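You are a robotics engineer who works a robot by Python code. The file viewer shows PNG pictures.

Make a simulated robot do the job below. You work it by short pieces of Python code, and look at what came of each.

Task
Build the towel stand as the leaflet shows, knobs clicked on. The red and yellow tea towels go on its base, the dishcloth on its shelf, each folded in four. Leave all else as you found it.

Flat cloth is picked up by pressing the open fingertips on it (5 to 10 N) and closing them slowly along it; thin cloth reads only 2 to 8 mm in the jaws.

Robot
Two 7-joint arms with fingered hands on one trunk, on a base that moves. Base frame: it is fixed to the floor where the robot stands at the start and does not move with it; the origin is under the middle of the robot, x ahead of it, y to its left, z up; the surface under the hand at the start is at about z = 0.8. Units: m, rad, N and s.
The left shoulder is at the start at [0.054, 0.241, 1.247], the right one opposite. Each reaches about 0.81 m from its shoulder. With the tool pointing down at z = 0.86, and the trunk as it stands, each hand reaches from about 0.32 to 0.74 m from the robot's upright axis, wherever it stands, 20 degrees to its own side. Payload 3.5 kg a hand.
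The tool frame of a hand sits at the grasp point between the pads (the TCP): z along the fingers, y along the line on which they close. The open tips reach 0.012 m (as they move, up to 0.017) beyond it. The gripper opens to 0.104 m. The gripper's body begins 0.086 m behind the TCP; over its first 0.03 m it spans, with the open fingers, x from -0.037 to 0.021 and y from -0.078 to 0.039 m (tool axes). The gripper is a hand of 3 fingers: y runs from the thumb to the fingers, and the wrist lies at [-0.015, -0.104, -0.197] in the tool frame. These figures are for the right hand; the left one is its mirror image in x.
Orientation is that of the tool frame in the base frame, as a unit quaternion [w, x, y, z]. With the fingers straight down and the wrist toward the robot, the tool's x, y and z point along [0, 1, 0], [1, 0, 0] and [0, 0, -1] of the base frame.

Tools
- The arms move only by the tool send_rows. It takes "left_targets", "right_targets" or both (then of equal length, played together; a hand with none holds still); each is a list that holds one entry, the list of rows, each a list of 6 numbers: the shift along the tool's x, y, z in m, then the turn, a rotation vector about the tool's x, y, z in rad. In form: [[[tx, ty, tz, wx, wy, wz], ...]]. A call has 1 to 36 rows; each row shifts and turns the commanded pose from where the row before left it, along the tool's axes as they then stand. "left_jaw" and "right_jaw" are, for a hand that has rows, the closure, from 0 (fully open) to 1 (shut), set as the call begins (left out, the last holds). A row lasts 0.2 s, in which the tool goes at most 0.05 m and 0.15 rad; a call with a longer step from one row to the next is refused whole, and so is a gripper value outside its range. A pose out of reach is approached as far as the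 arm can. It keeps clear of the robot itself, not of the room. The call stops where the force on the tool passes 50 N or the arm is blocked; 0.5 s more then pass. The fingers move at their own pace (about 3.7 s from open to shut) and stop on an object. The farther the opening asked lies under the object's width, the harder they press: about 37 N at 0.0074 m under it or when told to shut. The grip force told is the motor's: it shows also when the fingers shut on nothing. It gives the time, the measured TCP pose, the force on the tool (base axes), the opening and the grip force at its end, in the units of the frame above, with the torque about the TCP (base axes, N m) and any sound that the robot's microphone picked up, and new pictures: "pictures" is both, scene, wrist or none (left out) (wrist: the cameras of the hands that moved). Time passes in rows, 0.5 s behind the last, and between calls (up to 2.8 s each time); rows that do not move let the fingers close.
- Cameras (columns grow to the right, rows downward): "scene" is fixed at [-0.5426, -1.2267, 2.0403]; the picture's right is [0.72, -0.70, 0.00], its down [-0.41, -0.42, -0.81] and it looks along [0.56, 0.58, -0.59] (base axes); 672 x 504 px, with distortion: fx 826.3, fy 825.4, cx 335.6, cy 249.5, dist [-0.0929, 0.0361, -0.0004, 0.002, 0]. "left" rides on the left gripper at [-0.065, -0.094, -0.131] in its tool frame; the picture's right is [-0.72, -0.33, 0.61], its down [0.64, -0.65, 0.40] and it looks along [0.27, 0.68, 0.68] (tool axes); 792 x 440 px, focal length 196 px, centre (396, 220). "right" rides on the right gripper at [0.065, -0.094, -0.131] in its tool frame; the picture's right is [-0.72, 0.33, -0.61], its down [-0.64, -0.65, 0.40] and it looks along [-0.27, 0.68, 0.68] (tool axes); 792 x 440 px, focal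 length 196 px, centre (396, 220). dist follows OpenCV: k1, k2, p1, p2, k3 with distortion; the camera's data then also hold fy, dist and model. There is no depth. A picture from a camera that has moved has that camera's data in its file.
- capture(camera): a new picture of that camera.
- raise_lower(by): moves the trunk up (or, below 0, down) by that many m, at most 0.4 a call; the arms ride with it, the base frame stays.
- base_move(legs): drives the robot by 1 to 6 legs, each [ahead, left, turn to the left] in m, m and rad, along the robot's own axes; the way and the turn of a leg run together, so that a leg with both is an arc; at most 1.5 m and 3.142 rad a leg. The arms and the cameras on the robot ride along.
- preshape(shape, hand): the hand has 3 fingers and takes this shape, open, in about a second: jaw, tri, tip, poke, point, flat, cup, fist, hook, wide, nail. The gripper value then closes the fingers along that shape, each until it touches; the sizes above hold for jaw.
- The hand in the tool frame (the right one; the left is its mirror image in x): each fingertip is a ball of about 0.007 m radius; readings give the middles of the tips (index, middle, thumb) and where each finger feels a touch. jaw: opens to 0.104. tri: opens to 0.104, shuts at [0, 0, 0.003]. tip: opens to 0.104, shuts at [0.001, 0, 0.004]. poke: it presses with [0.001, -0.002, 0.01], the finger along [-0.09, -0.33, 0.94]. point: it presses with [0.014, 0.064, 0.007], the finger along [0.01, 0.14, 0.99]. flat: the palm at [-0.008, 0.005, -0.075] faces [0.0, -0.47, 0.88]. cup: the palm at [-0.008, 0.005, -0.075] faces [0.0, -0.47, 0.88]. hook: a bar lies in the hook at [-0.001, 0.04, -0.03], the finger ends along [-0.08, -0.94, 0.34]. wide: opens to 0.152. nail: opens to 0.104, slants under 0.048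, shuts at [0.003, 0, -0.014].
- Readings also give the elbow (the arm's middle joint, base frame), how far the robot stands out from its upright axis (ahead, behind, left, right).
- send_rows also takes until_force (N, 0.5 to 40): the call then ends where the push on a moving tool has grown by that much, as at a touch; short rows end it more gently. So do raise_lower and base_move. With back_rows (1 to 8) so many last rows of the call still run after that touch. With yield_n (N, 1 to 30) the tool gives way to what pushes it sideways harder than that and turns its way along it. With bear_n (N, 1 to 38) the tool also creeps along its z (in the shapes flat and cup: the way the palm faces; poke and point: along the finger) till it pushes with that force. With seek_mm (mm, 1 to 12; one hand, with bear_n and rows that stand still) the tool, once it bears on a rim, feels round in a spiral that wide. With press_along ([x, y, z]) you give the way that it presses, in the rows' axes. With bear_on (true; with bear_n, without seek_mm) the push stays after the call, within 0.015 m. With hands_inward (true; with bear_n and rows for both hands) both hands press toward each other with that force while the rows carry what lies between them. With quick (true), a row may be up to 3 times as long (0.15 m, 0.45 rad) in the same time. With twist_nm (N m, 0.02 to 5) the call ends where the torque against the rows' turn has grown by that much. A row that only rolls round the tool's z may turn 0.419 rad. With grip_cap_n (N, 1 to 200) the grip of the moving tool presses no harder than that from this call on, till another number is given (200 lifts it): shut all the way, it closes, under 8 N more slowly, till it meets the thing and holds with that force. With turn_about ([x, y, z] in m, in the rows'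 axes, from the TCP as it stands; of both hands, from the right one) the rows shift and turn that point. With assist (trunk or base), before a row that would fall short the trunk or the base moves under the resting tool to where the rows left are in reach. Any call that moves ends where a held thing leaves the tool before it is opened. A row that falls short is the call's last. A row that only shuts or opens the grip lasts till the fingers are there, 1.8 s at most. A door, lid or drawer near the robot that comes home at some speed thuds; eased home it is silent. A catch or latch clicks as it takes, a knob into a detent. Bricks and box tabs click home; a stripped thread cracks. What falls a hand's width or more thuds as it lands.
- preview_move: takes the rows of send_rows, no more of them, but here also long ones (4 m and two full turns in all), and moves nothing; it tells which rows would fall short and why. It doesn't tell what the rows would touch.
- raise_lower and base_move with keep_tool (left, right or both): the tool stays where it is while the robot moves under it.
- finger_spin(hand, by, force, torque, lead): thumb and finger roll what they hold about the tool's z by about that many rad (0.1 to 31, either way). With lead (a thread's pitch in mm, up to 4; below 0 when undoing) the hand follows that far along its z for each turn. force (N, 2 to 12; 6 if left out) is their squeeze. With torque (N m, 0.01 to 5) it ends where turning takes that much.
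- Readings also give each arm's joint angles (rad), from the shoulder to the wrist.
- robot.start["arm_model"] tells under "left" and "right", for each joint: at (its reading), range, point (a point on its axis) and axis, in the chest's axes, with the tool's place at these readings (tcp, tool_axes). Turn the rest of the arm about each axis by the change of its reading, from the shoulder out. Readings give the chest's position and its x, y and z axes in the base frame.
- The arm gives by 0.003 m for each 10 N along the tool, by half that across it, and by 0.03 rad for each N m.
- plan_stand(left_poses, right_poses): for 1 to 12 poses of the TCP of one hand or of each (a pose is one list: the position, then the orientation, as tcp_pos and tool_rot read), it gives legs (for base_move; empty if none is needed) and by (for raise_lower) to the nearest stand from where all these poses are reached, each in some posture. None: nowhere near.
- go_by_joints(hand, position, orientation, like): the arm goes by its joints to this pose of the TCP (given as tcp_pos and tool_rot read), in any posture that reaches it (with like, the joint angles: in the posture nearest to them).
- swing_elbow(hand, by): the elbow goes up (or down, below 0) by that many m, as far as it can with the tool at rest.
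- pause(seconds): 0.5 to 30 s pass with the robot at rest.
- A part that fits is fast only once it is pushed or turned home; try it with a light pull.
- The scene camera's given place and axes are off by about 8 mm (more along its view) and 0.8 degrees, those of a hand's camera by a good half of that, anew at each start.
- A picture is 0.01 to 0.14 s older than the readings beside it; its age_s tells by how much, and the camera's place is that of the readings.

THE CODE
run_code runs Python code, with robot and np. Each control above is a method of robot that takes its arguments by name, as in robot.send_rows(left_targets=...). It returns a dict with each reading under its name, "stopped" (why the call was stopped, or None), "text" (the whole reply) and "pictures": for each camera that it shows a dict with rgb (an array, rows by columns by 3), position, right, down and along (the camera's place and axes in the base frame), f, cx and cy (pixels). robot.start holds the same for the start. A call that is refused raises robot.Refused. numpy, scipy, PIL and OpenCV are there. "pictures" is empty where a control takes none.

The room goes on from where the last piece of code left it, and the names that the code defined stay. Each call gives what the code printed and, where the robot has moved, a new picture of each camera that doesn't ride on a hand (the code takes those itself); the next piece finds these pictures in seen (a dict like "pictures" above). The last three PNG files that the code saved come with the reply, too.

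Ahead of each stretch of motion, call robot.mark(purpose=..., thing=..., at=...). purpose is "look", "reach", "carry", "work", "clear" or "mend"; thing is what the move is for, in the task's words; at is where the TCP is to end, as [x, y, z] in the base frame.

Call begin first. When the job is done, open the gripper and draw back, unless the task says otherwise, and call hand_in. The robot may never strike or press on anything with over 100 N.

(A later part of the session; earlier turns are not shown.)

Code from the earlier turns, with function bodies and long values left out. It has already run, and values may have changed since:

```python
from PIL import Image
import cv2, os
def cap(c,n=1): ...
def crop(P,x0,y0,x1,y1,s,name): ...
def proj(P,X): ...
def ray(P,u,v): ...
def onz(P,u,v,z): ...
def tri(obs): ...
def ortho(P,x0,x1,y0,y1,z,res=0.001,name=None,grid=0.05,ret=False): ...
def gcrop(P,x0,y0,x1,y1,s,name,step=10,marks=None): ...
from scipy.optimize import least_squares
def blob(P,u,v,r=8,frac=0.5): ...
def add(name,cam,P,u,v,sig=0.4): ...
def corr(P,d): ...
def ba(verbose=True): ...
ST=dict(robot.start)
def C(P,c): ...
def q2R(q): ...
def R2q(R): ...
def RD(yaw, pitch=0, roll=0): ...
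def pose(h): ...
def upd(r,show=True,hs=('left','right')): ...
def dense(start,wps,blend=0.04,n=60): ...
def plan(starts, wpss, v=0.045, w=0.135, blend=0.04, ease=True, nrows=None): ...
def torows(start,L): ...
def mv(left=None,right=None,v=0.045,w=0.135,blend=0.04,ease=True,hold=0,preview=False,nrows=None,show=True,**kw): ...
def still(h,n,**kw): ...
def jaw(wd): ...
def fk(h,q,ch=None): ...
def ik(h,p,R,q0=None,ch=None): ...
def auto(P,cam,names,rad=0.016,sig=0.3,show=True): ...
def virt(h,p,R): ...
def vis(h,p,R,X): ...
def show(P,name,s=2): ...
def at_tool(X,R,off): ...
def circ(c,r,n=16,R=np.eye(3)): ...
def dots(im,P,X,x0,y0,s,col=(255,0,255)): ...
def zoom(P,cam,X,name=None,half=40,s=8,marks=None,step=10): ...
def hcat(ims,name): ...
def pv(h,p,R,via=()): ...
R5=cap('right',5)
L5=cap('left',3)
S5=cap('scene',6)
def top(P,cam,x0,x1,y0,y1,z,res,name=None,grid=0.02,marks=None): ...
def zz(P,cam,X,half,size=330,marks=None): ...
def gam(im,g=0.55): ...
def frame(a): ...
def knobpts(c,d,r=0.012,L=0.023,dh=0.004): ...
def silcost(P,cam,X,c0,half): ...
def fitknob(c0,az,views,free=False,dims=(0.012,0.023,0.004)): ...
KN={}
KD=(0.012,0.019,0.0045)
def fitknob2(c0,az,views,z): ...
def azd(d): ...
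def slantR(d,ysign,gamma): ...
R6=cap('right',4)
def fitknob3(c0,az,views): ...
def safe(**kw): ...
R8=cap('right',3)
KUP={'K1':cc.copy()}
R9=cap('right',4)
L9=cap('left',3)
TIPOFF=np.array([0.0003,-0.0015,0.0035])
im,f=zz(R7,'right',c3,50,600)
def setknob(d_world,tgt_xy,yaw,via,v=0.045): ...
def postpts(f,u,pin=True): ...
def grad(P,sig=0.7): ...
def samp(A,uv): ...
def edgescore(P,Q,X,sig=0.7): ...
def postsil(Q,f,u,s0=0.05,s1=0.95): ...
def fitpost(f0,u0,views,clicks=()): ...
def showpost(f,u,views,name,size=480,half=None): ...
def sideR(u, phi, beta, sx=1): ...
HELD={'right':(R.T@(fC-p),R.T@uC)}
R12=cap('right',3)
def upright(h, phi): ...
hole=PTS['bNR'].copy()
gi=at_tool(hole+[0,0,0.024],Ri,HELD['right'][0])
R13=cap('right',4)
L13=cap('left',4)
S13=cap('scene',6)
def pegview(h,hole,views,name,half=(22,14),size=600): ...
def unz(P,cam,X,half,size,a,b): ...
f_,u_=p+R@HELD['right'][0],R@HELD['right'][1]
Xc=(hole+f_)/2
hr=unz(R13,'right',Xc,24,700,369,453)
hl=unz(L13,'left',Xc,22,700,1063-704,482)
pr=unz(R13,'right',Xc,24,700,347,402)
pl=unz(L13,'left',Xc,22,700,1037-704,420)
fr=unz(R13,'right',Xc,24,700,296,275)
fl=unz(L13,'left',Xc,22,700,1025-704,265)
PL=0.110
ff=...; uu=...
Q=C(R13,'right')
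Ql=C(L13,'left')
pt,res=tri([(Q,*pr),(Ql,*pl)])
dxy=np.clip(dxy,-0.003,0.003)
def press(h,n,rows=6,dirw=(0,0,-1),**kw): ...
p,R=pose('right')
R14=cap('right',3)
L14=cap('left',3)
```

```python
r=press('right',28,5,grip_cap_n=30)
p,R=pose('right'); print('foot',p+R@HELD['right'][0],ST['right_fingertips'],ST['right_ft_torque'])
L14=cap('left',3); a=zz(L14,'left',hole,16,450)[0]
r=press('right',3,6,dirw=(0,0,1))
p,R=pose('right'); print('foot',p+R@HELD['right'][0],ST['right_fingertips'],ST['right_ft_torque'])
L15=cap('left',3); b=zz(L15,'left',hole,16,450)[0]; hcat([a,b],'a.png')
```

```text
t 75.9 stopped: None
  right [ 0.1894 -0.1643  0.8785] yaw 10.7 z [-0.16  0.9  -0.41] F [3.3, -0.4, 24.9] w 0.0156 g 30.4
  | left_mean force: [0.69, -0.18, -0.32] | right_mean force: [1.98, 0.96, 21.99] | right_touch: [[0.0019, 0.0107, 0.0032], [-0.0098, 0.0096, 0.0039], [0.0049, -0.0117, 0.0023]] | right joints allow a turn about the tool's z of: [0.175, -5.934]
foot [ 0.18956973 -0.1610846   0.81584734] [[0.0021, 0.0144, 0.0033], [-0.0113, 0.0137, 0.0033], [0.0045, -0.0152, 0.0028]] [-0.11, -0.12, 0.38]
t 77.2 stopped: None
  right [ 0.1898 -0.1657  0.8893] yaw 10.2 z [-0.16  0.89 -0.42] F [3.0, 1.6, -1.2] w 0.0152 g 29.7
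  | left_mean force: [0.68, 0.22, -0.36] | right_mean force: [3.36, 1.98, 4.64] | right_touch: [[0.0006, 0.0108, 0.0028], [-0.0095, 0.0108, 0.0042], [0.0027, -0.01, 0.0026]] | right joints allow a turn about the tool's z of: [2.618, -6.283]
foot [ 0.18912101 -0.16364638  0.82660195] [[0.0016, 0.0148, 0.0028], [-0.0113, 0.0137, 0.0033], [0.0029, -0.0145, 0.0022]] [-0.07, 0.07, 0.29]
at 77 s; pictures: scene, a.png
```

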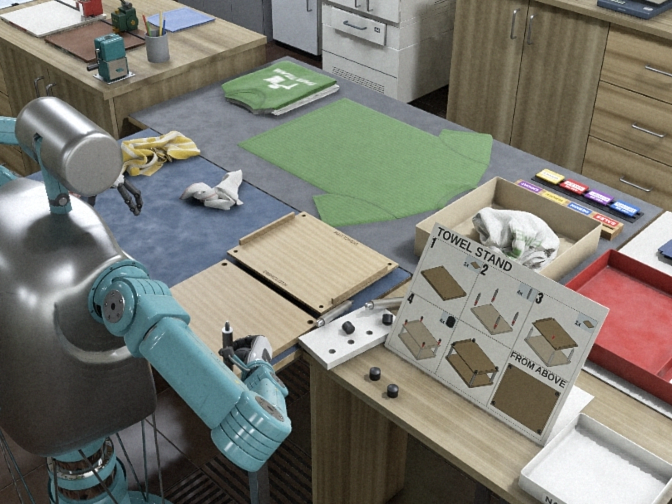

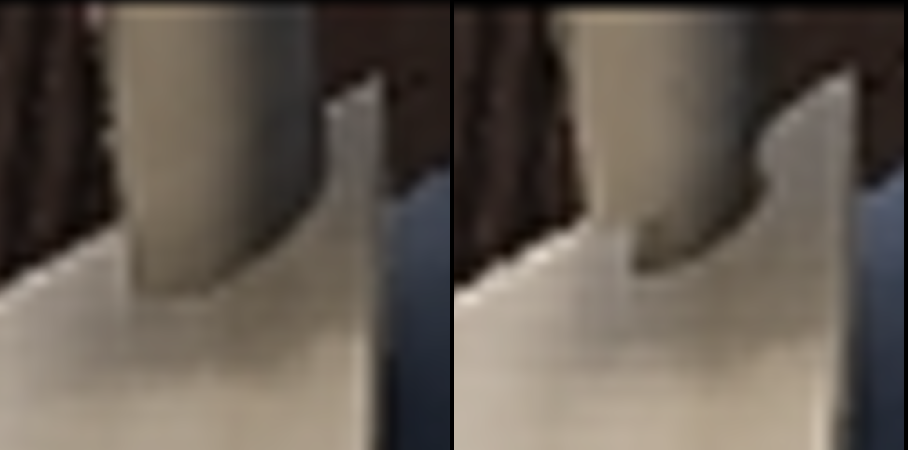

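```python
r=press('right',38,12,grip_cap_n=37)
p,R=pose('right'); print('foot',p+R@HELD['right'][0],ST['right_fingertips'],ST['right_ft_torque'])
L14=cap('left',4); S14=cap('scene',6); a=zz(L14,'left',hole,16,450)
im,fn=a
for x,y in fn(circ(hole,0.011,24)): cv2.circle(im,(int(x),int(y)),1,(255,0,255),-1)
b,fn=zz(S14,'scene',hole+[0,0,0.11],16,450)
for x,y in fn(np.vstack([circ(hole+[0,0,0.11],0.011,24),[hole+[0,0,0.131]]])): cv2.circle(b,(int(x),int(y)),1,(255,0,255),-1)
hcat([im,b],'a.png')
```

```text
t 79.9 stopped: None
  right [ 0.1903 -0.1635  0.8686] yaw 10.7 z [-0.16  0.9  -0.4 ] F [2.8, 0.4, 32.6] w 0.0145 g 37.0
  | left_mean force: [0.54, 0.29, -0.3] | right_mean force: [2.96, 0.64, 22.81] | right_touch: [[0.0069, 0.0113, 0.0041], [-0.0088, 0.0087, 0.0058], [0.0131, -0.0107, 0.0024]] | right joints allow a turn about the tool's z of: [0.349, -5.934]
foot [ 0.19073462 -0.1596928   0.80598179] [[0.0064, 0.0149, 0.0044], [-0.011, 0.0116, 0.0017], [0.0139, -0.0146, 0.0017]] [0.04, -0.21, 0.28]
at 80 s; pictures: scene, a.png
```

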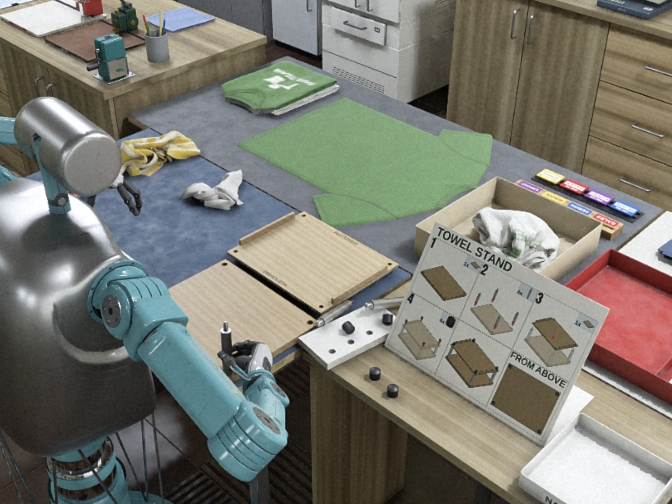

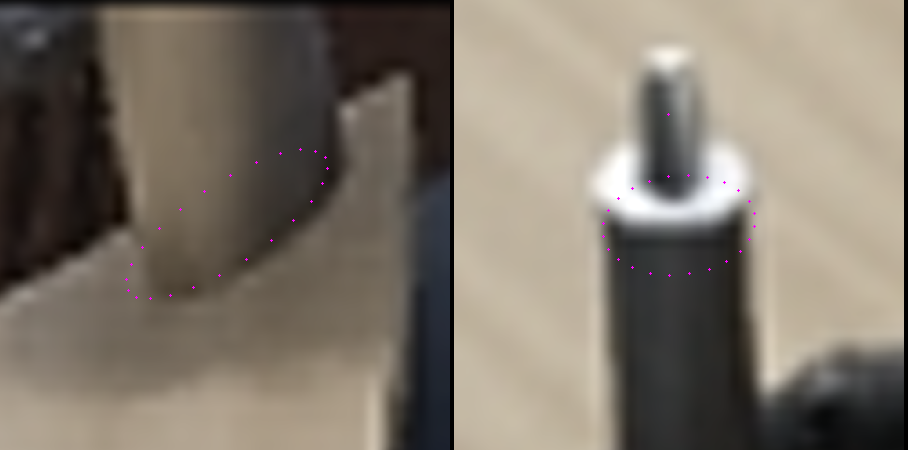

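```python
p,R=pose('right')
r=safe(right=[(p+[0,-0.0015,0.010],R)],v=0.003,ease=False,hold=2,grip_cap_n=20); print(ST['right_fingertips'],ST['right_ft_torque'])
r=still('right',3,grip_cap_n=8); print(ST['right_fingertips'],ST['right_ft_torque'])
def seatview(hole,name='a.png',h='left'):
    P=cap(h,4); S=cap('scene',6); im,fn=zz(P,h,hole,16,450)
    for x,y in fn(circ(hole,0.011,24)): cv2.circle(im,(int(x),int(y)),1,(255,0,255),-1)
    b,fn=zz(S,'scene',hole+[0,0,0.11],16,450)
    for x,y in fn(np.vstack([circ(hole+[0,0,0.11],0.011,24),[hole+[0,0,0.131]]])): cv2.circle(b,(int(x),int(y)),1,(255,0,255),-1)
    hcat([im,b],name)
seatview(hole)
```

```text
t 81.4 stopped: None
  right [ 0.1896 -0.1655  0.8693] yaw 10.4 z [-0.16  0.89 -0.42] F [2.9, 2.3, 11.0] w 0.0154 g 20.0
  | left_mean force: [0.47, 0.3, -0.35] | right_mean force: [2.94, 2.57, 10.85] | right_touch: [[0.0059, 0.0109, 0.0037], [-0.0104, 0.0092, 0.0052], [0.0108, -0.0098, 0.0019]] | right joints allow a turn about the tool's z of: [0.175, -5.934]
[[0.0057, 0.0154, 0.0043], [-0.0106, 0.0127, 0.0033], [0.0125, -0.0155, 0.0012]] [-0.06, 0.02, 0.26]
t 82.5 stopped: None
  right [ 0.1892 -0.1657  0.8683] yaw 10.4 z [-0.16  0.89 -0.42] F [1.5, 2.3, 8.6] w 0.0156 g 8.3
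  | left_mean force: [0.47, 0.28, -0.32] | right_mean force: [2.2, 2.35, 9.93] | right_touch: [[0.0074, 0.0106, 0.0036], [-0.0104, 0.0087, 0.0055], [0.0083, -0.0109, 0.0031]] | right joints allow a turn about the tool's z of: [0.175, -5.934]
[[0.0061, 0.016, 0.0039], [-0.0105, 0.0139, 0.0031], [0.0095, -0.0157, 0.0028]] [-0.11, 0.05, 0.14]
at 82 s; pictures: scene, a.png
```

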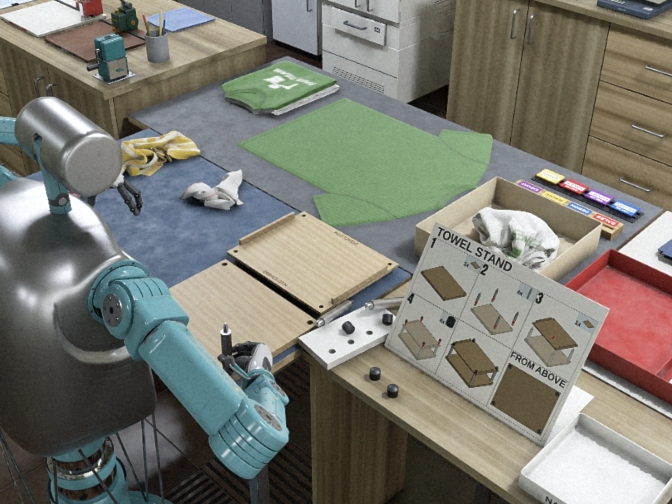

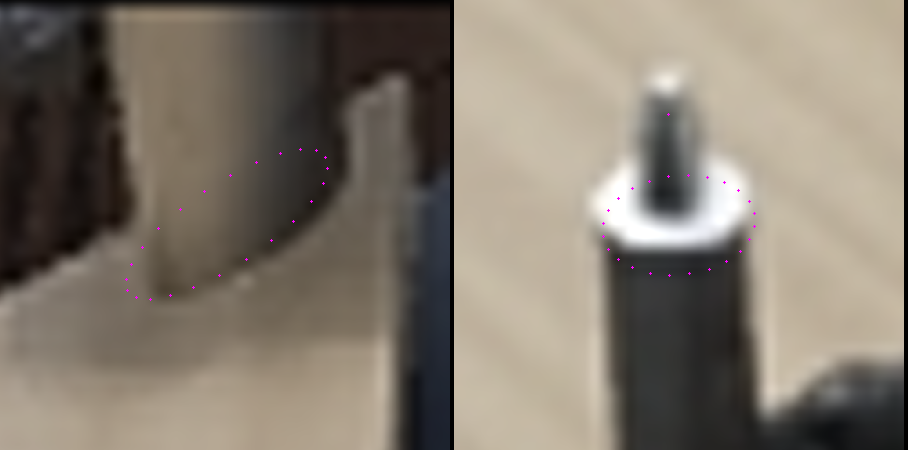

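```python
p,R=pose('right')
r=safe(right=[(p+[0,-0.0005,0.012],R)],v=0.003,ease=False,hold=3); print(ST['right_fingertips'],ST['right_ft_torque'])
seatview(hole)
```

```text
t 84.2 stopped: None
  right [ 0.1895 -0.1668  0.8767] yaw 10.2 z [-0.16  0.89 -0.42] F [2.0, 3.0, -1.0] w 0.0156 g 7.8
  | left_mean force: [0.48, 0.3, -0.31] | right_mean force: [2.1, 3.08, -0.63] | right_touch: [[0.0068, 0.011, 0.0036], [-0.0101, 0.009, 0.0049], [0.0081, -0.0098, 0.0028]] | right joints allow a turn about the tool's z of: [0.175, -6.109]
[[0.0061, 0.016, 0.0039], [-0.0113, 0.0142, 0.0041], [0.0084, -0.0161, 0.0031]] [-0.1, 0.07, 0.13]
at 84 s; pictures: scene, a.png
```

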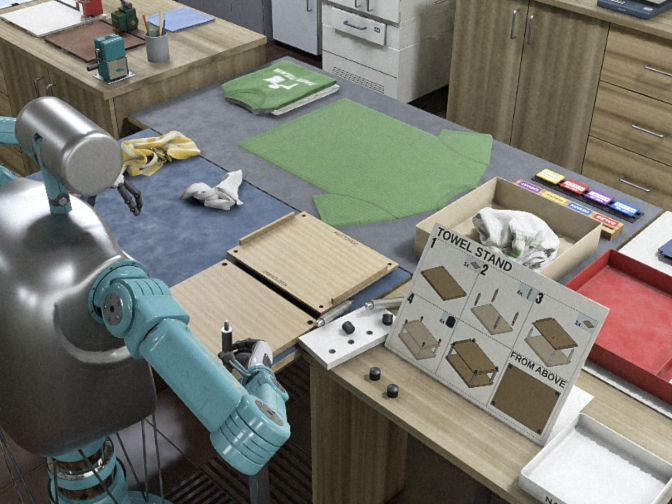

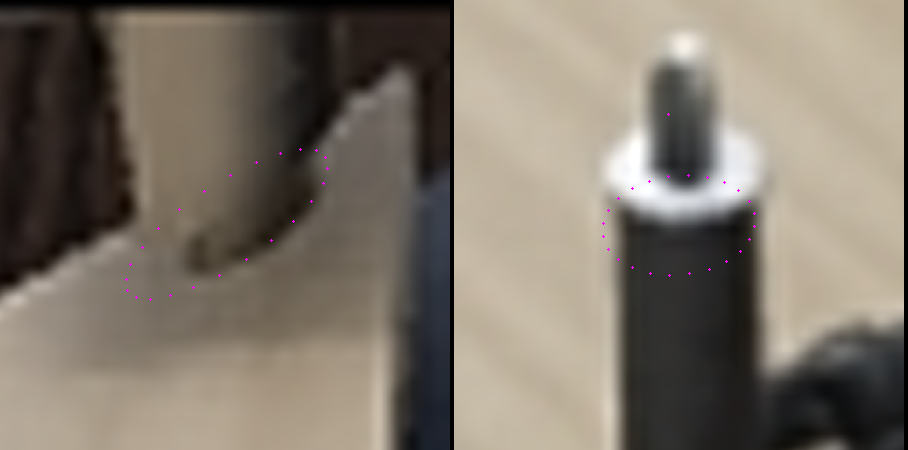

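```python
p,R=pose('right')
r=safe(right=[(p+[0,0,-0.009],R)],v=0.003,ease=False,until_force=3.5)
robot.mark(purpose="clear",thing="post in the near right hole",at=[0.2,-0.24,0.93])
r=still('right',1,right_jaw=jaw(0.05))
seatview(hole)
```

```text
t 85.6 stopped: stopped in row 3 (right hand): the force on the tool changed by as much as was asked; the commanded pose now lies on the row's line, as far along as the tool got
  right [ 0.1894 -0.1667  0.8694] yaw 10.2 z [-0.16  0.89 -0.42] F [1.9, 2.2, 1.5] w 0.0156 g 8.2
  | right_touch: [[0.0066, 0.0114, 0.004], [-0.0104, 0.0088, 0.0049], [0.0083, -0.0102, 0.0035]] | right joints allow a turn about the tool's z of: [0.175, -5.934] | stopped in row 3 (right hand): the force on the tool changed by as much as was asked; the commanded pose now lies on the row's line, as far along as the tool got
t 87.2 stopped: None
  right [ 0.1894 -0.1667  0.8694] yaw 10.2 z [-0.16  0.89 -0.42] F [2.1, 2.3, 0.8] w 0.0495 g 0.1
  | left_mean force: [0.47, 0.3, -0.31] | right_mean force: [2.17, 2.27, 0.89] | right joints allow a turn about the tool's z of: [0.175, -5.934]
at 87 s; pictures: scene, a.png
```

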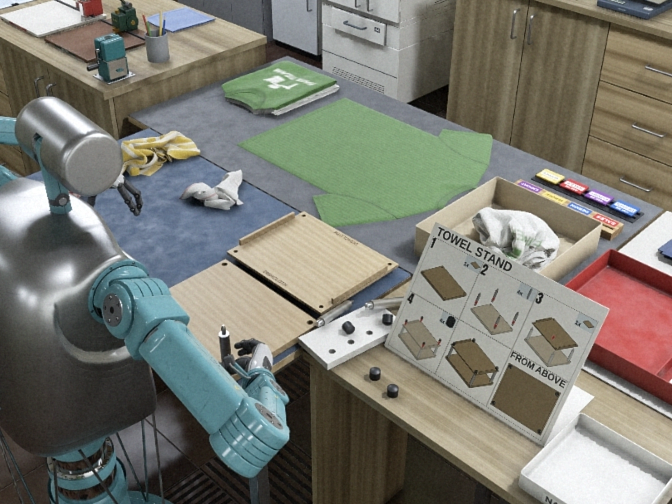

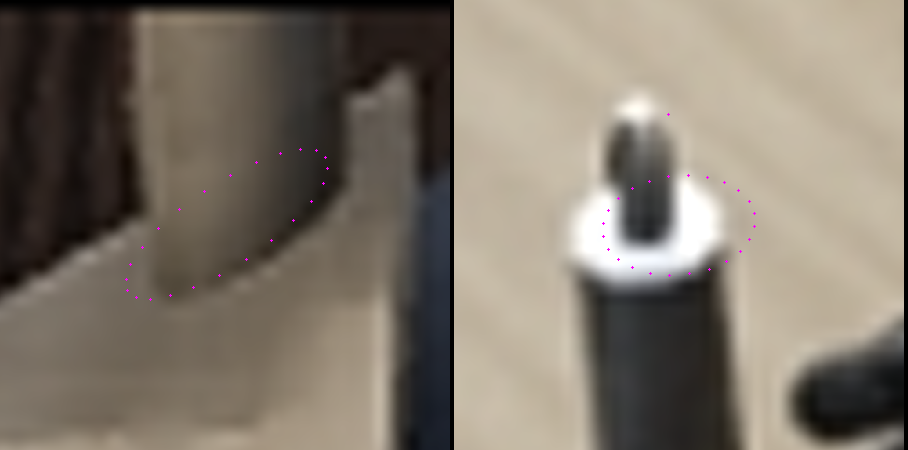

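```python
c2,d2=fitknob3(KN['K2'][0],-107,[(R9,'right',24),(R5,'right',20),(R6,'right',22),(L9,'left',10),(S5,'scene',11)]); print(c2,azd(d2))
Rk=slantR(d2,-1,45); g=at_tool(c2+d2*0.001,Rk,TIPOFF)
p,R=pose('right')
safe(right=[(p-R[:,2]*0.055,R),((0.26,-0.26,0.93),RD(0,0,58)),(g-Rk[:,2]*0.07+[0,0,0.01],Rk)],blend=0.025)
robot.mark(purpose="mend",thing="third toppled knob",at=[float(x) for x in g])
r=upd(robot.preshape(shape='tip',hand='right'),False)
safe(right=[(g-Rk[:,2]*0.035,Rk)],right_jaw=jaw(0.04),nrows=9)
R16=cap('right',4)
im,f=zz(R16,'right',c2,55,720); im=gam(im,0.7).copy()
for u,v in f(knobpts(c2,d2,*KD)): cv2.circle(im,(int(u),int(v)),2,(255,0,255),-1)
Image.fromarray(im).save('a.png'); show(R16,'b.png',1.5)
```

```text
[ 0.46322262 -0.24200831  0.83211086] -106.4
t 91.4 stopped: None
  right [ 0.4501 -0.2938  0.8955] yaw -16.4 z [ 0.2   0.68 -0.71] F [1.5, 2.0, -0.2] w 0.0495 g 0.0
  | right joints allow a turn about the tool's z of: [0.698, 0.0]
Traceback (most recent call last):
  File "code52", line 8, in <module>
    safe(right=[(g-Rk[:,2]*0.035,Rk)],right_jaw=jaw(0.04),nrows=9)
    ~~~~^^^^^^^^^^^^^^^^^^^^^^^^^^^^^^^^^^^^^^^^^^^^^^^^^^^^^^^^^^
  File "code28", line 16, in safe
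    if 'every row is in reach' not in t: raise RuntimeError(t)
                                         ^^^^^^^^^^^^^^^^^^^^^
RuntimeError: right hand would fall short: row 3, 5, 7, 9 (row 3: joint 1, 7 at its end (1 is at the shoulder); short by 0.005 m and 0.0 rad; another posture of the arm reaches the last pose; with assist the robot looks for a place from which the rows are in reach)
right fingertips at the last pose, as now bent (base frame): [[0.513, -0.285, 0.857], [0.442, -0.305, 0.883], [0.4, -0.252, 0.857]]
at 92 s; pictures: scene
```

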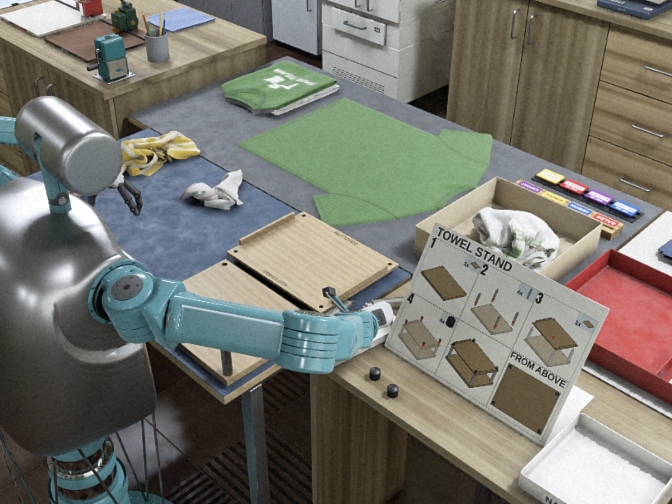

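```python
q=np.array(ST['right_joint angles']); print(q,ST['right_elbow'],pose('right')[0],ST['right_fingertips'])
def jpath(h,q,q1,n=9):
    for t in np.linspace(0,1,n):
        p,R,pts=fk(h,q+(q1-q)*t); print('  tcp',np.round(p,3),'z',np.round(R[:,2],2),'wrist',np.round(pts[6],2),'elbow',np.round(pts[3],2))
gp=g-Rk[:,2]*0.07+[-0.01,0,0.03]
for q0 in ([0.3,0.6,0,1.4,1.2,-0.9,0.2],[0.2,0.9,-0.2,1.4,1.5,-0.6,0.2]):
    q1,e,ea,pts=ik('right',gp,Rk,q0); print(np.round(q1,2),e,ea); jpath('right',q,q1)
```

```text
[-1.166  1.979  0.726  1.785 -0.195 -0.106  2.833] [0.103, -0.51, 1.186] [ 0.4498 -0.2932  0.8951] [[-0.0003, 0.0579, 0.0018], [-0.0087, -0.0048, -0.0434], [-0.0006, -0.0592, 0.0014]]
[ 0.34  0.63  0.08  1.85  1.   -1.11  0.68] 1.0320314340692074e-06 3.8901974508397445e-06
  tcp [ 0.45  -0.294  0.895] z [ 0.2   0.68 -0.71] wrist [ 0.35 -0.39  0.99] elbow [ 0.1  -0.51  1.19]
  tcp [ 0.47  -0.392  0.941] z [ 0.44  0.52 -0.73] wrist [ 0.34 -0.45  1.03] elbow [ 0.05 -0.53  1.19]
  tcp [ 0.462 -0.478  0.968] z [ 0.59  0.35 -0.73] wrist [ 0.31 -0.5   1.05] elbow [ 0.01 -0.54  1.17]
  tcp [ 0.439 -0.538  0.969] z [ 0.64  0.21 -0.74] wrist [ 0.29 -0.53  1.05] elbow [-0.03 -0.54  1.14]
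  tcp [ 0.416 -0.563  0.947] z [ 0.62  0.17 -0.77] wrist [ 0.27 -0.54  1.04] elbow [-0.05 -0.53  1.1 ]
  tcp [ 0.404 -0.546  0.914] z [ 0.55  0.22 -0.8 ] wrist [ 0.27 -0.53  1.02] elbow [-0.05 -0.52  1.05]
  tcp [ 0.409 -0.489  0.888] z [ 0.46  0.37 -0.81] wrist [ 0.28 -0.5   1.  ] elbow [-0.04 -0.49  1.01]
  tcp [ 0.426 -0.4    0.885] z [ 0.35  0.54 -0.77] wrist [ 0.31 -0.45  0.99] elbow [-0.01 -0.46  0.97]
  tcp [ 0.44  -0.293  0.914] z [ 0.2   0.68 -0.71] wrist [ 0.34 -0.39  1.01] elbow [ 0.04 -0.42  0.94]
[ 0.35  0.89 -0.15  1.85  1.1  -0.87  0.84] 1.4869220701337576e-06 6.8982815177528525e-06
  tcp [ 0.45  -0.294  0.895] z [ 0.2   0.68 -0.71] wrist [ 0.35 -0.39  0.99] elbow [ 0.1  -0.51  1.19]
  tcp [ 0.465 -0.377  0.931] z [ 0.39  0.55 -0.74] wrist [ 0.34 -0.44  1.02] elbow [ 0.06 -0.53  1.19]
  tcp [ 0.461 -0.448  0.953] z [ 0.52  0.42 -0.75] wrist [ 0.32 -0.48  1.04] elbow [ 0.02 -0.54  1.18]
  tcp [ 0.446 -0.498  0.955] z [ 0.57  0.32 -0.75] wrist [ 0.3  -0.51  1.04] elbow [-0.01 -0.54  1.16]
  tcp [ 0.429 -0.519  0.941] z [ 0.57  0.29 -0.77] wrist [ 0.29 -0.52  1.03] elbow [-0.03 -0.54  1.13]
  tcp [ 0.42  -0.506  0.918] z [ 0.52  0.33 -0.79] wrist [ 0.28 -0.51  1.02] elbow [-0.04 -0.53  1.09]
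  tcp [ 0.422 -0.46   0.898] z [ 0.45  0.43 -0.78] wrist [ 0.29 -0.49  1.  ] elbow [-0.03 -0.52  1.05]
  tcp [ 0.432 -0.386  0.895] z [ 0.34  0.56 -0.75] wrist [ 0.31 -0.44  1.  ] elbow [-0.01 -0.5   1.02]
  tcp [ 0.44  -0.293  0.914] z [ 0.2   0.68 -0.71] wrist [ 0.34 -0.39  1.01] elbow [ 0.03 -0.47  0.99]
at 92 s; pictures: none, as the robot has not moved
```

```python
r=upd(robot.swing_elbow(hand='right',by=-0.19),hs=('right',)); print(ST['right_joint angles'],ST['right_elbow'])
```

```text
t 92.8 stopped: None
  right [ 0.4498 -0.2933  0.895 ] yaw -16.5 z [ 0.2   0.68 -0.71] F [0.4, 1.8, -0.1] w 0.1041 g 0.0
  | right hand out of reach, approached as far as the arm can: row 1
[-1.166, 1.979, 0.726, 1.785, -0.195, -0.105, 2.833] [0.103, -0.51, 1.186]
at 93 s; pictures: scene
```

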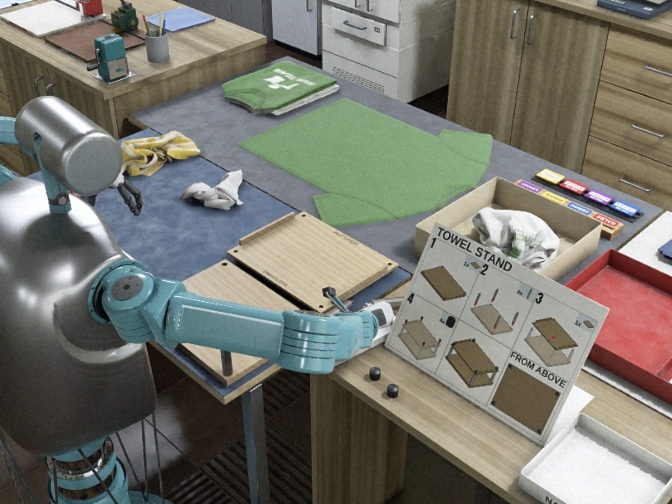

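```python
gp=np.array([0.40,-0.31,0.92])
q1,e,ea,pts=ik('right',gp,Rk,[0.2,1.0,-0.2,1.6,1.1,-0.7,0.9]); print(np.round(q1,2),e,ea)
for t in np.linspace(0,1,9):
    p,R,pts=fk('right',q+(q1-q)*t); tp=p+R@np.array([0,0.068,0.008]); print(np.round(p,3),'leaflet gap',round(0.503+(tp[2]-0.8)*0.555-tp[0],3),np.round(pts[3],2))
r=upd(robot.go_by_joints(hand='right',position=gp.tolist(),orientation=R2q(Rk),like=q1.tolist()),hs=('right',)); print(ST['right_joint angles'])
```

```text
[ 0.14  1.1  -0.08  1.98  1.19 -0.7   0.92] 6.720995287146389e-07 6.805477117773301e-07
[ 0.45  -0.294  0.895] leaflet gap 0.036 [ 0.1  -0.51  1.19]
[ 0.459 -0.355  0.923] leaflet gap 0.048 [ 0.07 -0.52  1.19]
[ 0.455 -0.408  0.94 ] leaflet gap 0.067 [ 0.04 -0.53  1.19]
[ 0.444 -0.445  0.946] leaflet gap 0.086 [ 0.01 -0.54  1.18]
[ 0.429 -0.463  0.94 ] leaflet gap 0.099 [-0.01 -0.54  1.16]
[ 0.416 -0.458  0.928] leaflet gap 0.103 [-0.03 -0.54  1.13]
[ 0.408 -0.428  0.915] leaflet gap 0.099 [-0.03 -0.53  1.1 ]
[ 0.404 -0.377  0.911] leaflet gap 0.095 [-0.03 -0.52  1.06]
[ 0.4  -0.31  0.92] leaflet gap 0.1 [-0.01 -0.51  1.03]
Traceback (most recent call last):
  File "code55", line 6, in <module>
    r=upd(robot.go_by_joints(hand='right',position=gp.tolist(),orientation=R2q(Rk),like=q1.tolist()),hs=('right',)); print(ST['right_joint angles'])
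          ~~~~~~~~~~~~~~~~~~^^^^^^^^^^^^^^^^^^^^^^^^^^^^^^^^^^^^^^^^^^^^^^^^^^^^^^^^^^^^^^^^^^^^^^^^
Refused: it found no way there; nothing moved
at 93 s; pictures: scene
```

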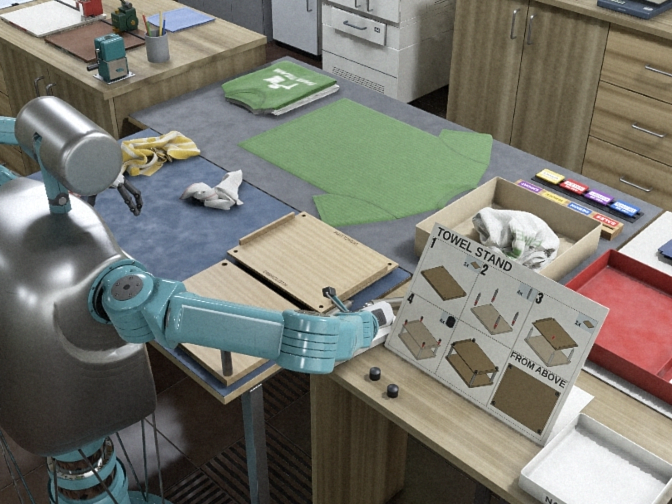

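```python
p,R=pose('right')
def pvt(**kw):
    wp={h:kw[h] for h in('left','right') if h in kw}; st={h:pose(h) for h in wp}
    L=plan(st,wp,kw.get('v',0.045),kw.get('w',0.135),kw.get('blend',0.04),True,kw.get('nrows'))
    N=len(next(iter(L.values())))
    if N>36:
        ii=np.unique(np.round(np.linspace(0,N-1,36)).astype(int)); L={h:[L[h][i] for i in ii] for h in L}
    return str(N)+': '+' / '.join(l for l in robot.preview_move(**{h+'_targets':[torows(st[h],L[h])] for h in wp})['text'].split('\n') if 'fingertips' not in l)
for d,RR in [((0,0,0.05),R),((-0.06,0,0.03),R),((-0.06,-0.06,0.03),R),((0,0,0.03),RD(-17,0,20)),((0,0,0.03),RD(20,0,20)),((0,0,0.03),RD(20,0,45)),((-0.03,0,0.03),RD(30,0,0)),((0,0,0.0),RD(-17,20,45))]:
    print(d,pvt(right=[(p+d,RR)]))
print(pvt(right=[(g,Rk)]))
```

```text
(0, 0, 0.05) 2: every row is in reach
(-0.06, 0, 0.03) 2: every row is in reach
(-0.06, -0.06, 0.03) 4: every row is in reach
(0, 0, 0.03) 5: every row is in reach
(0, 0, 0.03) 8: every row is in reach
(0, 0, 0.03) 7: every row is in reach
(-0.03, 0, 0.03) 10: every row is in reach
(0, 0, 0.0) 5: right hand would fall short: row 2, 3 (row 2: joint 1, 7 at its end (1 is at the shoulder); short by 0.001 m and 0.07 rad; another posture of the arm reaches the last pose; with assist the robot looks for a place from which the rows are in reach)
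4: right hand would fall short: row 2, 3, 4 (row 2: joint 1, 7 at its end (1 is at the shoulder); short by 0.028 m and 0.017 rad; another posture of the arm reaches the last pose; with assist the robot looks for a place from which the rows are in reach)
at 93 s; pictures: scene
```

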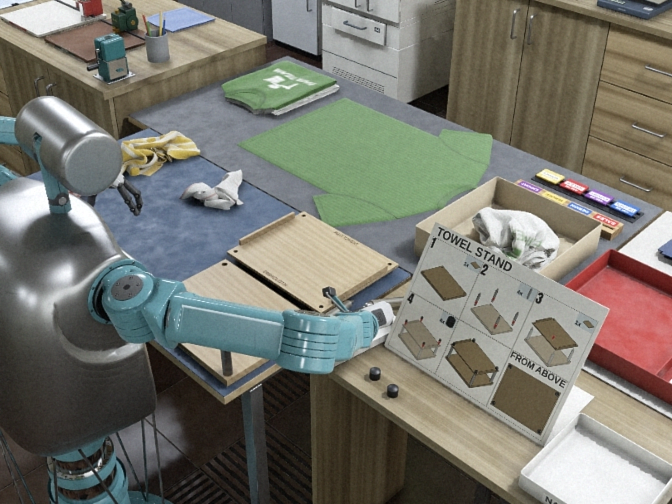

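```python
def tryj(h,cands):
    q=np.array(ST[h+'_joint angles'])
    for gp,Rr,q0 in cands:
        gp=np.array(gp,float); q1,e,ea,pts=ik(h,gp,Rr,q0)
        path=np.array([fk(h,q+(q1-q)*t)[0] for t in np.linspace(0,1,11)])
        print(np.round(q1,2),round(e,4),'path x max %.3f z min %.3f y %.3f..%.3f'%(path[:,0].max(),path[:,2].min(),path[:,1].min(),path[:,1].max()))
        try:
            upd(robot.go_by_joints(hand=h,position=gp.tolist(),orientation=R2q(Rr),like=q1.tolist()),hs=(h,)); print(ST[h+'_joint angles']); return True
        except robot.Refused as ex: print('refused',ex)
    return False
tryj('right',[((0.42,-0.35,0.94),Rk,[0.1,1.2,-0.1,1.8,1.0,-0.6,1.0]),((0.41,-0.42,0.96),RD(-17,0,35),[0.1,1.2,-0.1,1.8,1.0,-0.6,1.0])])
```

```text
[ 0.23  1.16 -0.09  1.83  1.41 -0.72  0.74] 0.0 path x max 0.467 z min 0.895 y -0.493..-0.294
t 95.9 stopped: None
  right [ 0.4198 -0.3495  0.9403] yaw -16.2 z [ 0.2   0.68 -0.71] F [0.6, 1.4, 1.4] w 0.1041 g 0.0
[0.229, 1.155, -0.082, 1.838, 1.407, -0.728, 0.74]
at 96 s; pictures: scene
```

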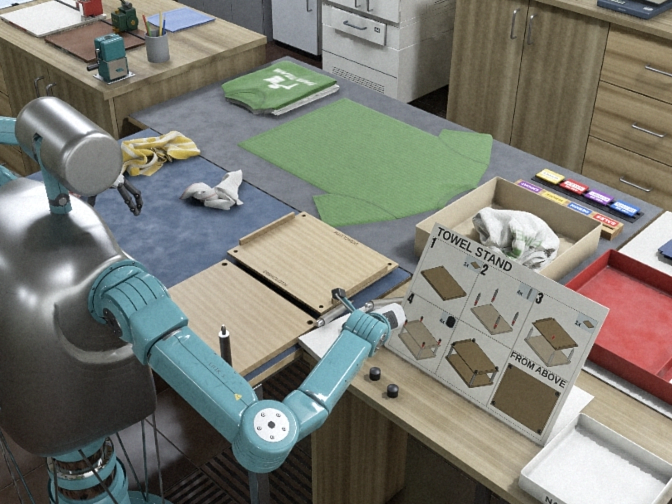

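```python
safe(right=[(g-Rk[:,2]*0.035,Rk)],right_jaw=jaw(0.04),nrows=9)
R16=cap('right',4); L16=cap('left',3); S16=cap('scene',5)
im,f=zz(R16,'right',c2,55,720); im=gam(im,0.7).copy()
for u,v in f(knobpts(c2,d2,*KD)): cv2.circle(im,(int(u),int(v)),2,(255,0,255),-1)
Image.fromarray(im).save('a.png'); show(R16,'b.png',1.5)
```

```text
t 98.2 stopped: None
  right [ 0.4571 -0.2703  0.859 ] yaw -16.4 z [ 0.2   0.68 -0.71] F [0.9, 1.6, 0.9] w 0.0396 g 0.1
  | right joints allow a turn about the tool's z of: [2.618, -0.175]
at 98 s; pictures: scene, a.png, b.png
```

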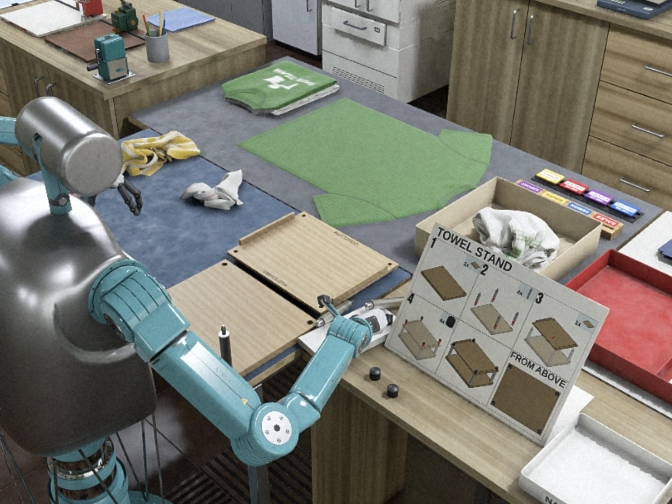

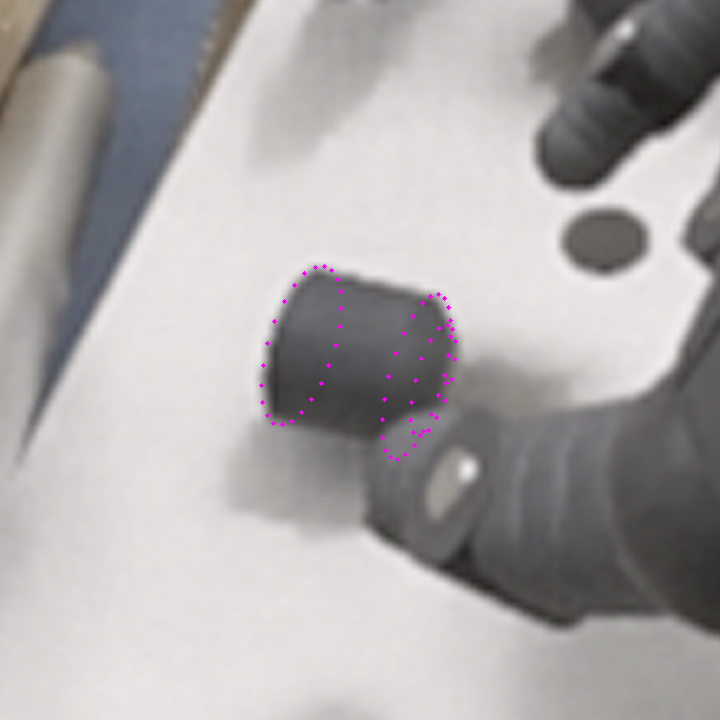

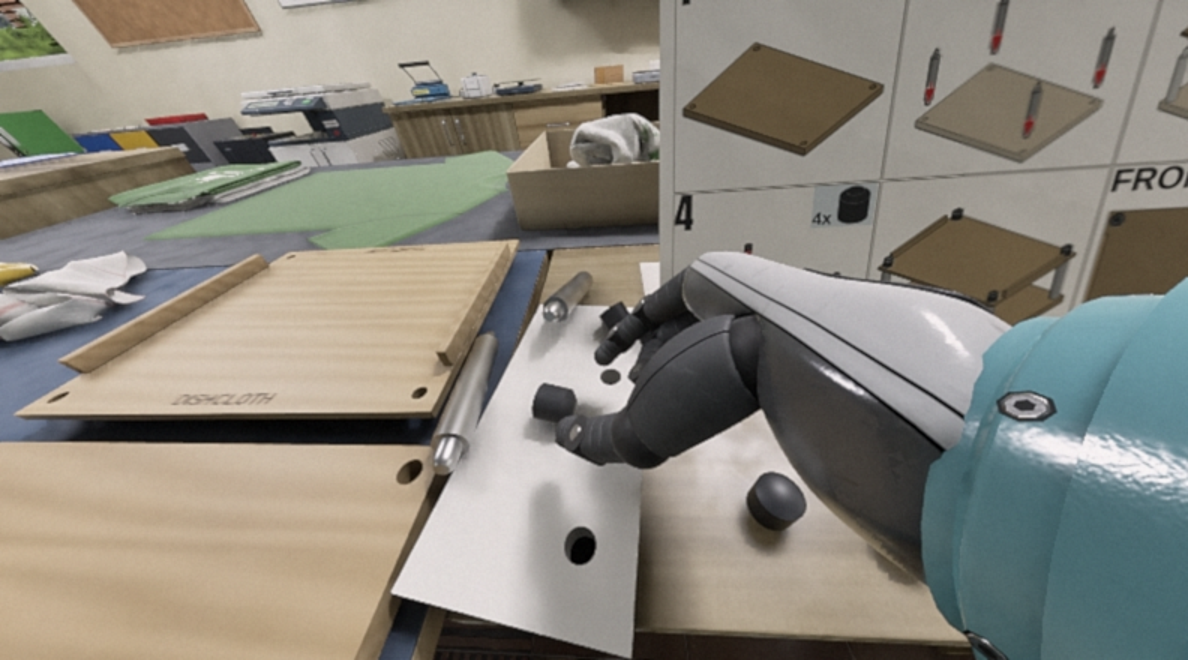

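```python
safe(right=[(g,Rk)],v=0.018)
r=still('right',2,right_jaw=1.0,grip_cap_n=6); print(ST['right_fingertips'])
assert 0.013<ST['right_width']<0.022
p,R=pose('right')
KUP['K2']=setknob(d2,(0.42,-0.49),70,[(p+[-0.01,-0.02,0.045],R),((0.42,-0.40,0.885),RD(35,0,-10))])
```

```text
t 99.4 stopped: None
  right [ 0.4635 -0.2461  0.8344] yaw -16.4 z [ 0.2   0.68 -0.71] F [1.5, 1.0, 1.7] w 0.0396 g 0.1
  | right joints allow a turn about the tool's z of: [2.443, -0.175]
t 101.1 stopped: None
  right [ 0.4633 -0.2461  0.8344] yaw -16.3 z [ 0.2   0.68 -0.71] F [1.1, 0.9, 1.5] w 0.0165 g 3.4
  | left_mean force: [0.71, -0.04, 0.13] | right_mean force: [1.24, 1.13, 1.47] | right_touch: [[0.0002, 0.0119, 0.0039], -, [-0.0004, -0.0096, 0.003]] | right joints allow a turn about the tool's z of: [2.443, -0.175]
[[0.0012, 0.0163, 0.0045], [-0.009, -0.0029, -0.0533], [0.0001, -0.0157, 0.0025]]
roll -44.954083327934164
t 105.6 stopped: None
  right [ 0.4167 -0.4893  0.8199] yaw 69.6 z [ 0.66 -0.24 -0.71] F [-2.2, 0.2, 1.3] w 0.0161 g 2.7
  | right_touch: [[0.0001, 0.0119, 0.0043], -, [0.0, -0.0111, 0.0029]] | right joints allow a turn about the tool's z of: [6.283, -3.665]
t 107.0 stopped: stopped in row 3 (right hand): the force on the tool changed by as much as was asked; the commanded pose now lies on the row's line, as far along as the tool got
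  right [ 0.4182 -0.4899  0.8125] yaw 70.1 z [ 0.66 -0.24 -0.71] F [-2.0, -0.2, 2.3] w 0.0161 g 3.1
  | right_touch: [[0.001, 0.0114, 0.0038], -, [0.0006, -0.0112, 0.0039]] | right joints allow a turn about the tool's z of: [6.283, -3.665] | stopped in row 3 (right hand): the force on the tool changed by as much as was asked; the commanded pose now lies on the row's line, as far along as the tool got
knob [ 0.42019547 -0.49032003  0.808566  ] [0.176, 1.155, -0.251, 1.447, 1.986, -0.555, -2.053]
at 107 s; pictures: scene, a.png
```

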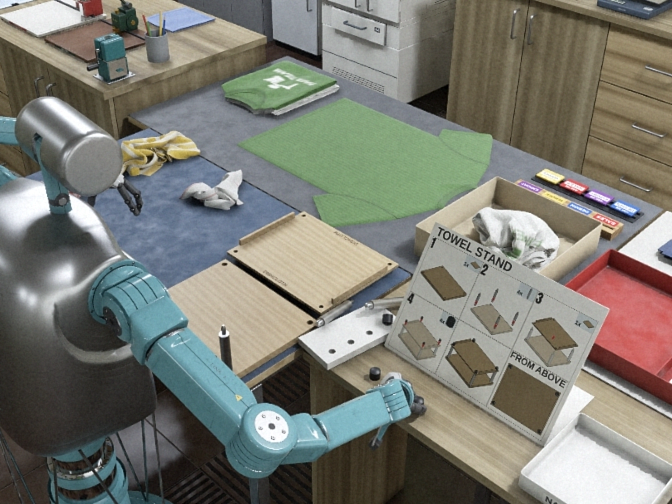

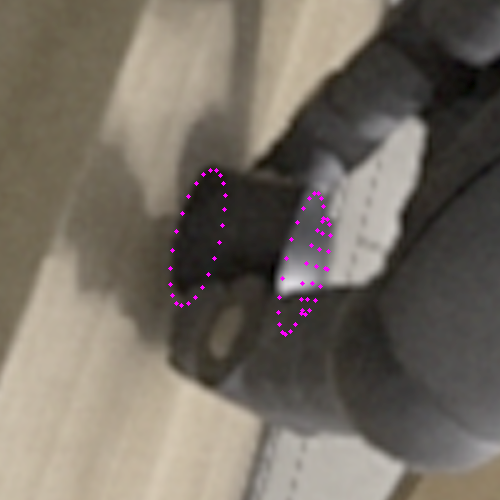

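```python
S17=cap('scene',6)
a=gcrop(R16,275,165,435,325,5,None); b=gcrop(S17,305,285,415,340,7,None)
c_=zoom(L16,'left',[0.52,-0.22,0.83],half=35,s=8); d_=zoom(R12,'right',[0.56,-0.235,0.84],half=60,s=5)
hcat([a,b],'a.png'); hcat([c_,d_],'b.png')
```

```text
at 107 s; pictures: a.png, b.png
```

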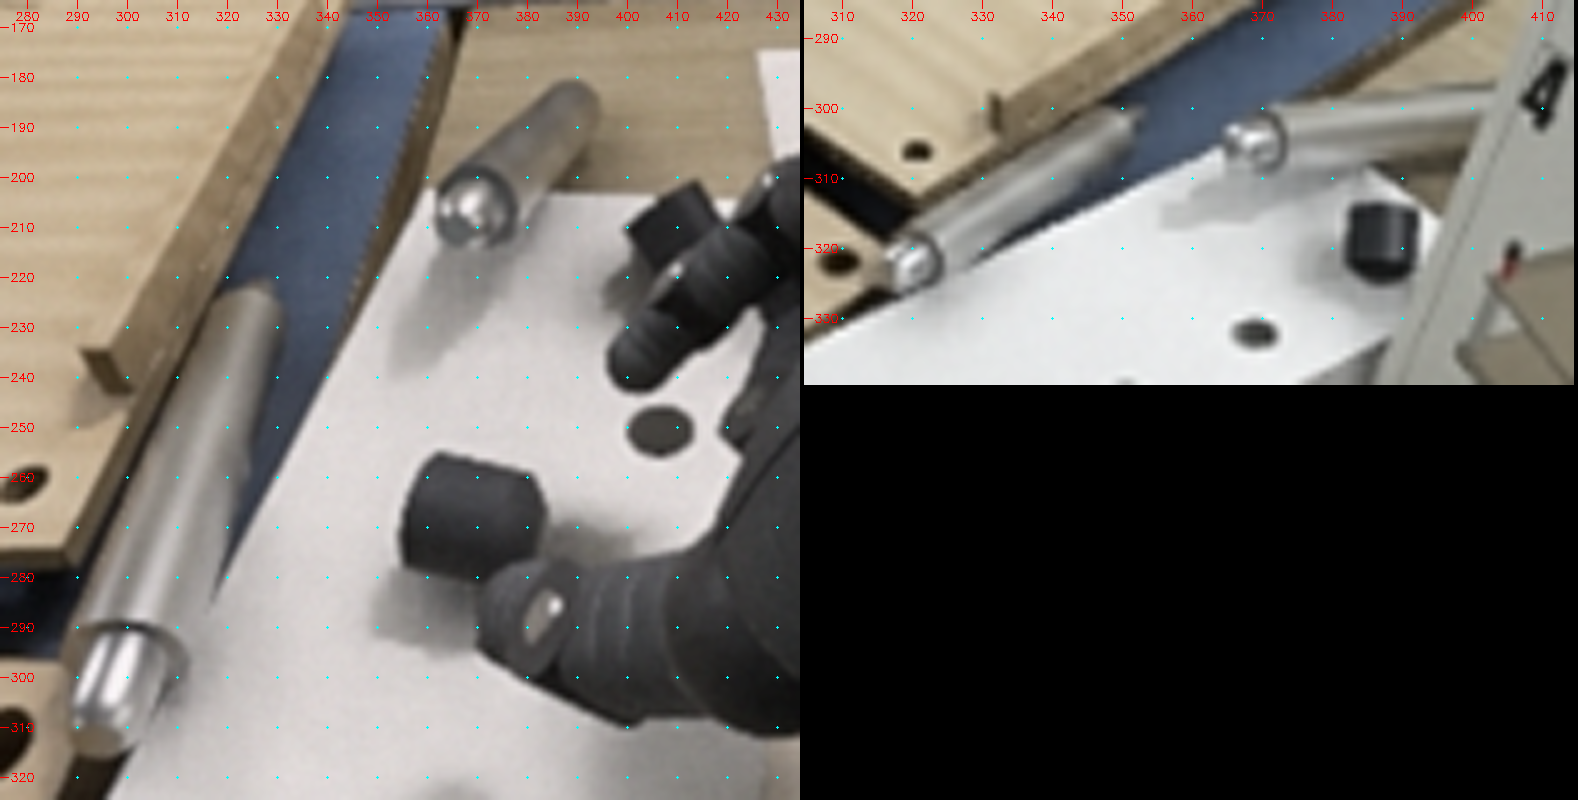

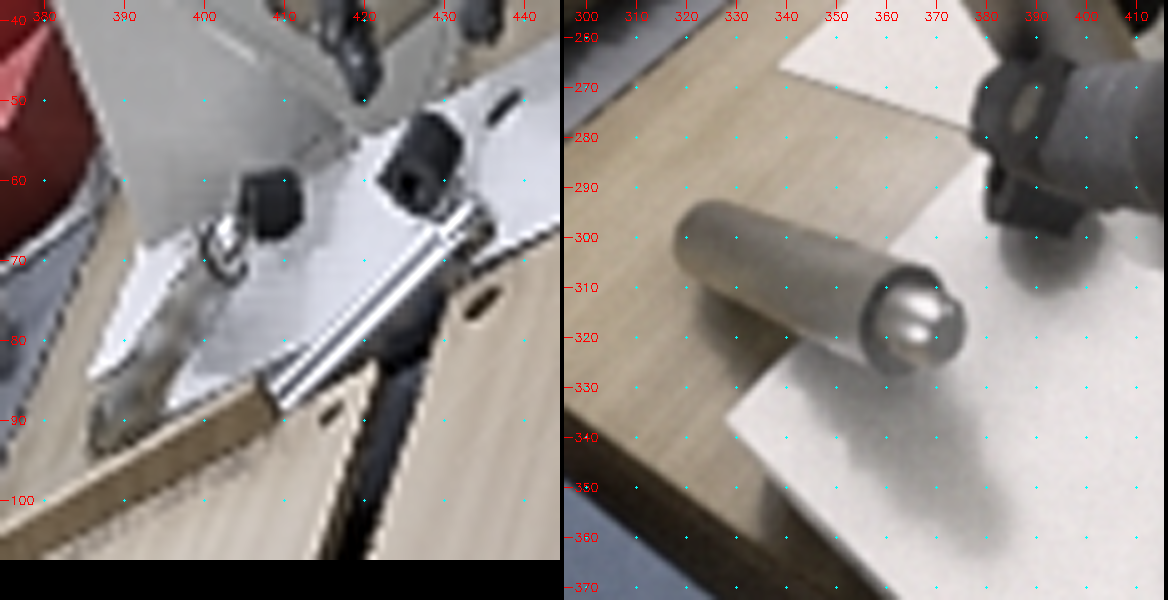

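```python
def fitclicks(f0,u0,clicks):
    f0=np.array(f0,float); F=frame(u0)
    def mk(x): u=F[:,2]+F[:,0]*x[3]+F[:,1]*x[4]; return f0+x[:3],u/np.linalg.norm(u)
    def r(x):
        a,u=mk(x); return np.concatenate([proj(C(P,cam),a+u*t)[0][0]-[uu,vv] for P,cam,t,uu,vv in clicks])
    s=least_squares(r,np.zeros(5),loss='soft_l1'); print(np.round(s.fun,1)); return mk(s.x)
fB,uB=fitclicks([0.547,-0.232,0.85],[0.93,-0.1,-0.35],[(R16,'right',0,369.7,206.3),(R12,'right',0,364,316.3),(S17,'scene',0,369.6,305.2),(L16,'left',0,402.3,69.3),(R16,'right',PL,388.2,187),(R12,'right',PL,324.8,300.7),(L16,'left',PL,388.8,90.3),(R12,'right',-0.016,371.3,317.8),(R16,'right',-0.016,366,210)])
print(fB,uB,fB+uB*PL)
fA,uA=fitclicks([0.436,-0.183,0.832],[0.96,0.19,-0.2],[(R16,'right',0,301,298),(S17,'scene',0,320.7,321.8),(R5,'right',0,271,243),(R16,'right',-0.016,294,312),(R16,'right',PL,323.5,227),(S17,'scene',PL,348,303.8),(S17,'scene',PL+.021,353,300),(R9,'right',PL+.021,406,191)])
print(fA,uA,fA+uA*PL)
showpost(fB,uB,[(R16,'right'),(R12,'right'),(L16,'left'),(S17,'scene')],'a.png',400); showpost(fA,uA,[(R16,'right'),(R9,'right'),(L16,'left'),(S17,'scene')],'b.png',400)
c4,d4=fitknob2([0.5478,-0.2817,0.834],-140,[(S17,'scene',11),(L16,'left',9),(L5,'left',9),(R8,'right',10)][:3],0.834); print(c4,azd(d4))
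ims=[]
for P,cam,hf in ((S17,'scene',11),(L16,'left',10),(R16,'right',20),(R12,'right',22)):
    im,f=zz(P,cam,c4,hf,380); im=gam(im,0.7).copy()
    for u,v in f(knobpts(c4,d4,*KD)): cv2.circle(im,(int(u),int(v)),2,(255,0,255),-1)
    ims.append(im)
hcat(ims,'c.png')
```

```text
[ 0.1 -0.6 -0.1 -0.4  0.7 -0.6  0.4  0.   0.3 -0.   0.1  0.2 -0.6  1.   1.1  1.3 -0.3 -0.2]
[ 0.54399345 -0.23257748  0.84745907] [ 0.93043161 -0.09713346 -0.35335834] [ 0.64634092 -0.24326216  0.80858965]
[-0.5 -1.8  0.1 -0.2 -0.6  0.   0.7  0.6  0.9  1.2  0.1 -0.5  0.1  0.  -0.1 -1.1]
[ 0.43554472 -0.18292903  0.83014283] [ 0.96986937  0.17802932 -0.16630983] [ 0.54223035 -0.1633458   0.81184875]
[ 0.54796875 -0.28192092  0.834     ] -141.5
at 107 s; pictures: a.png, b.png, c.png
```

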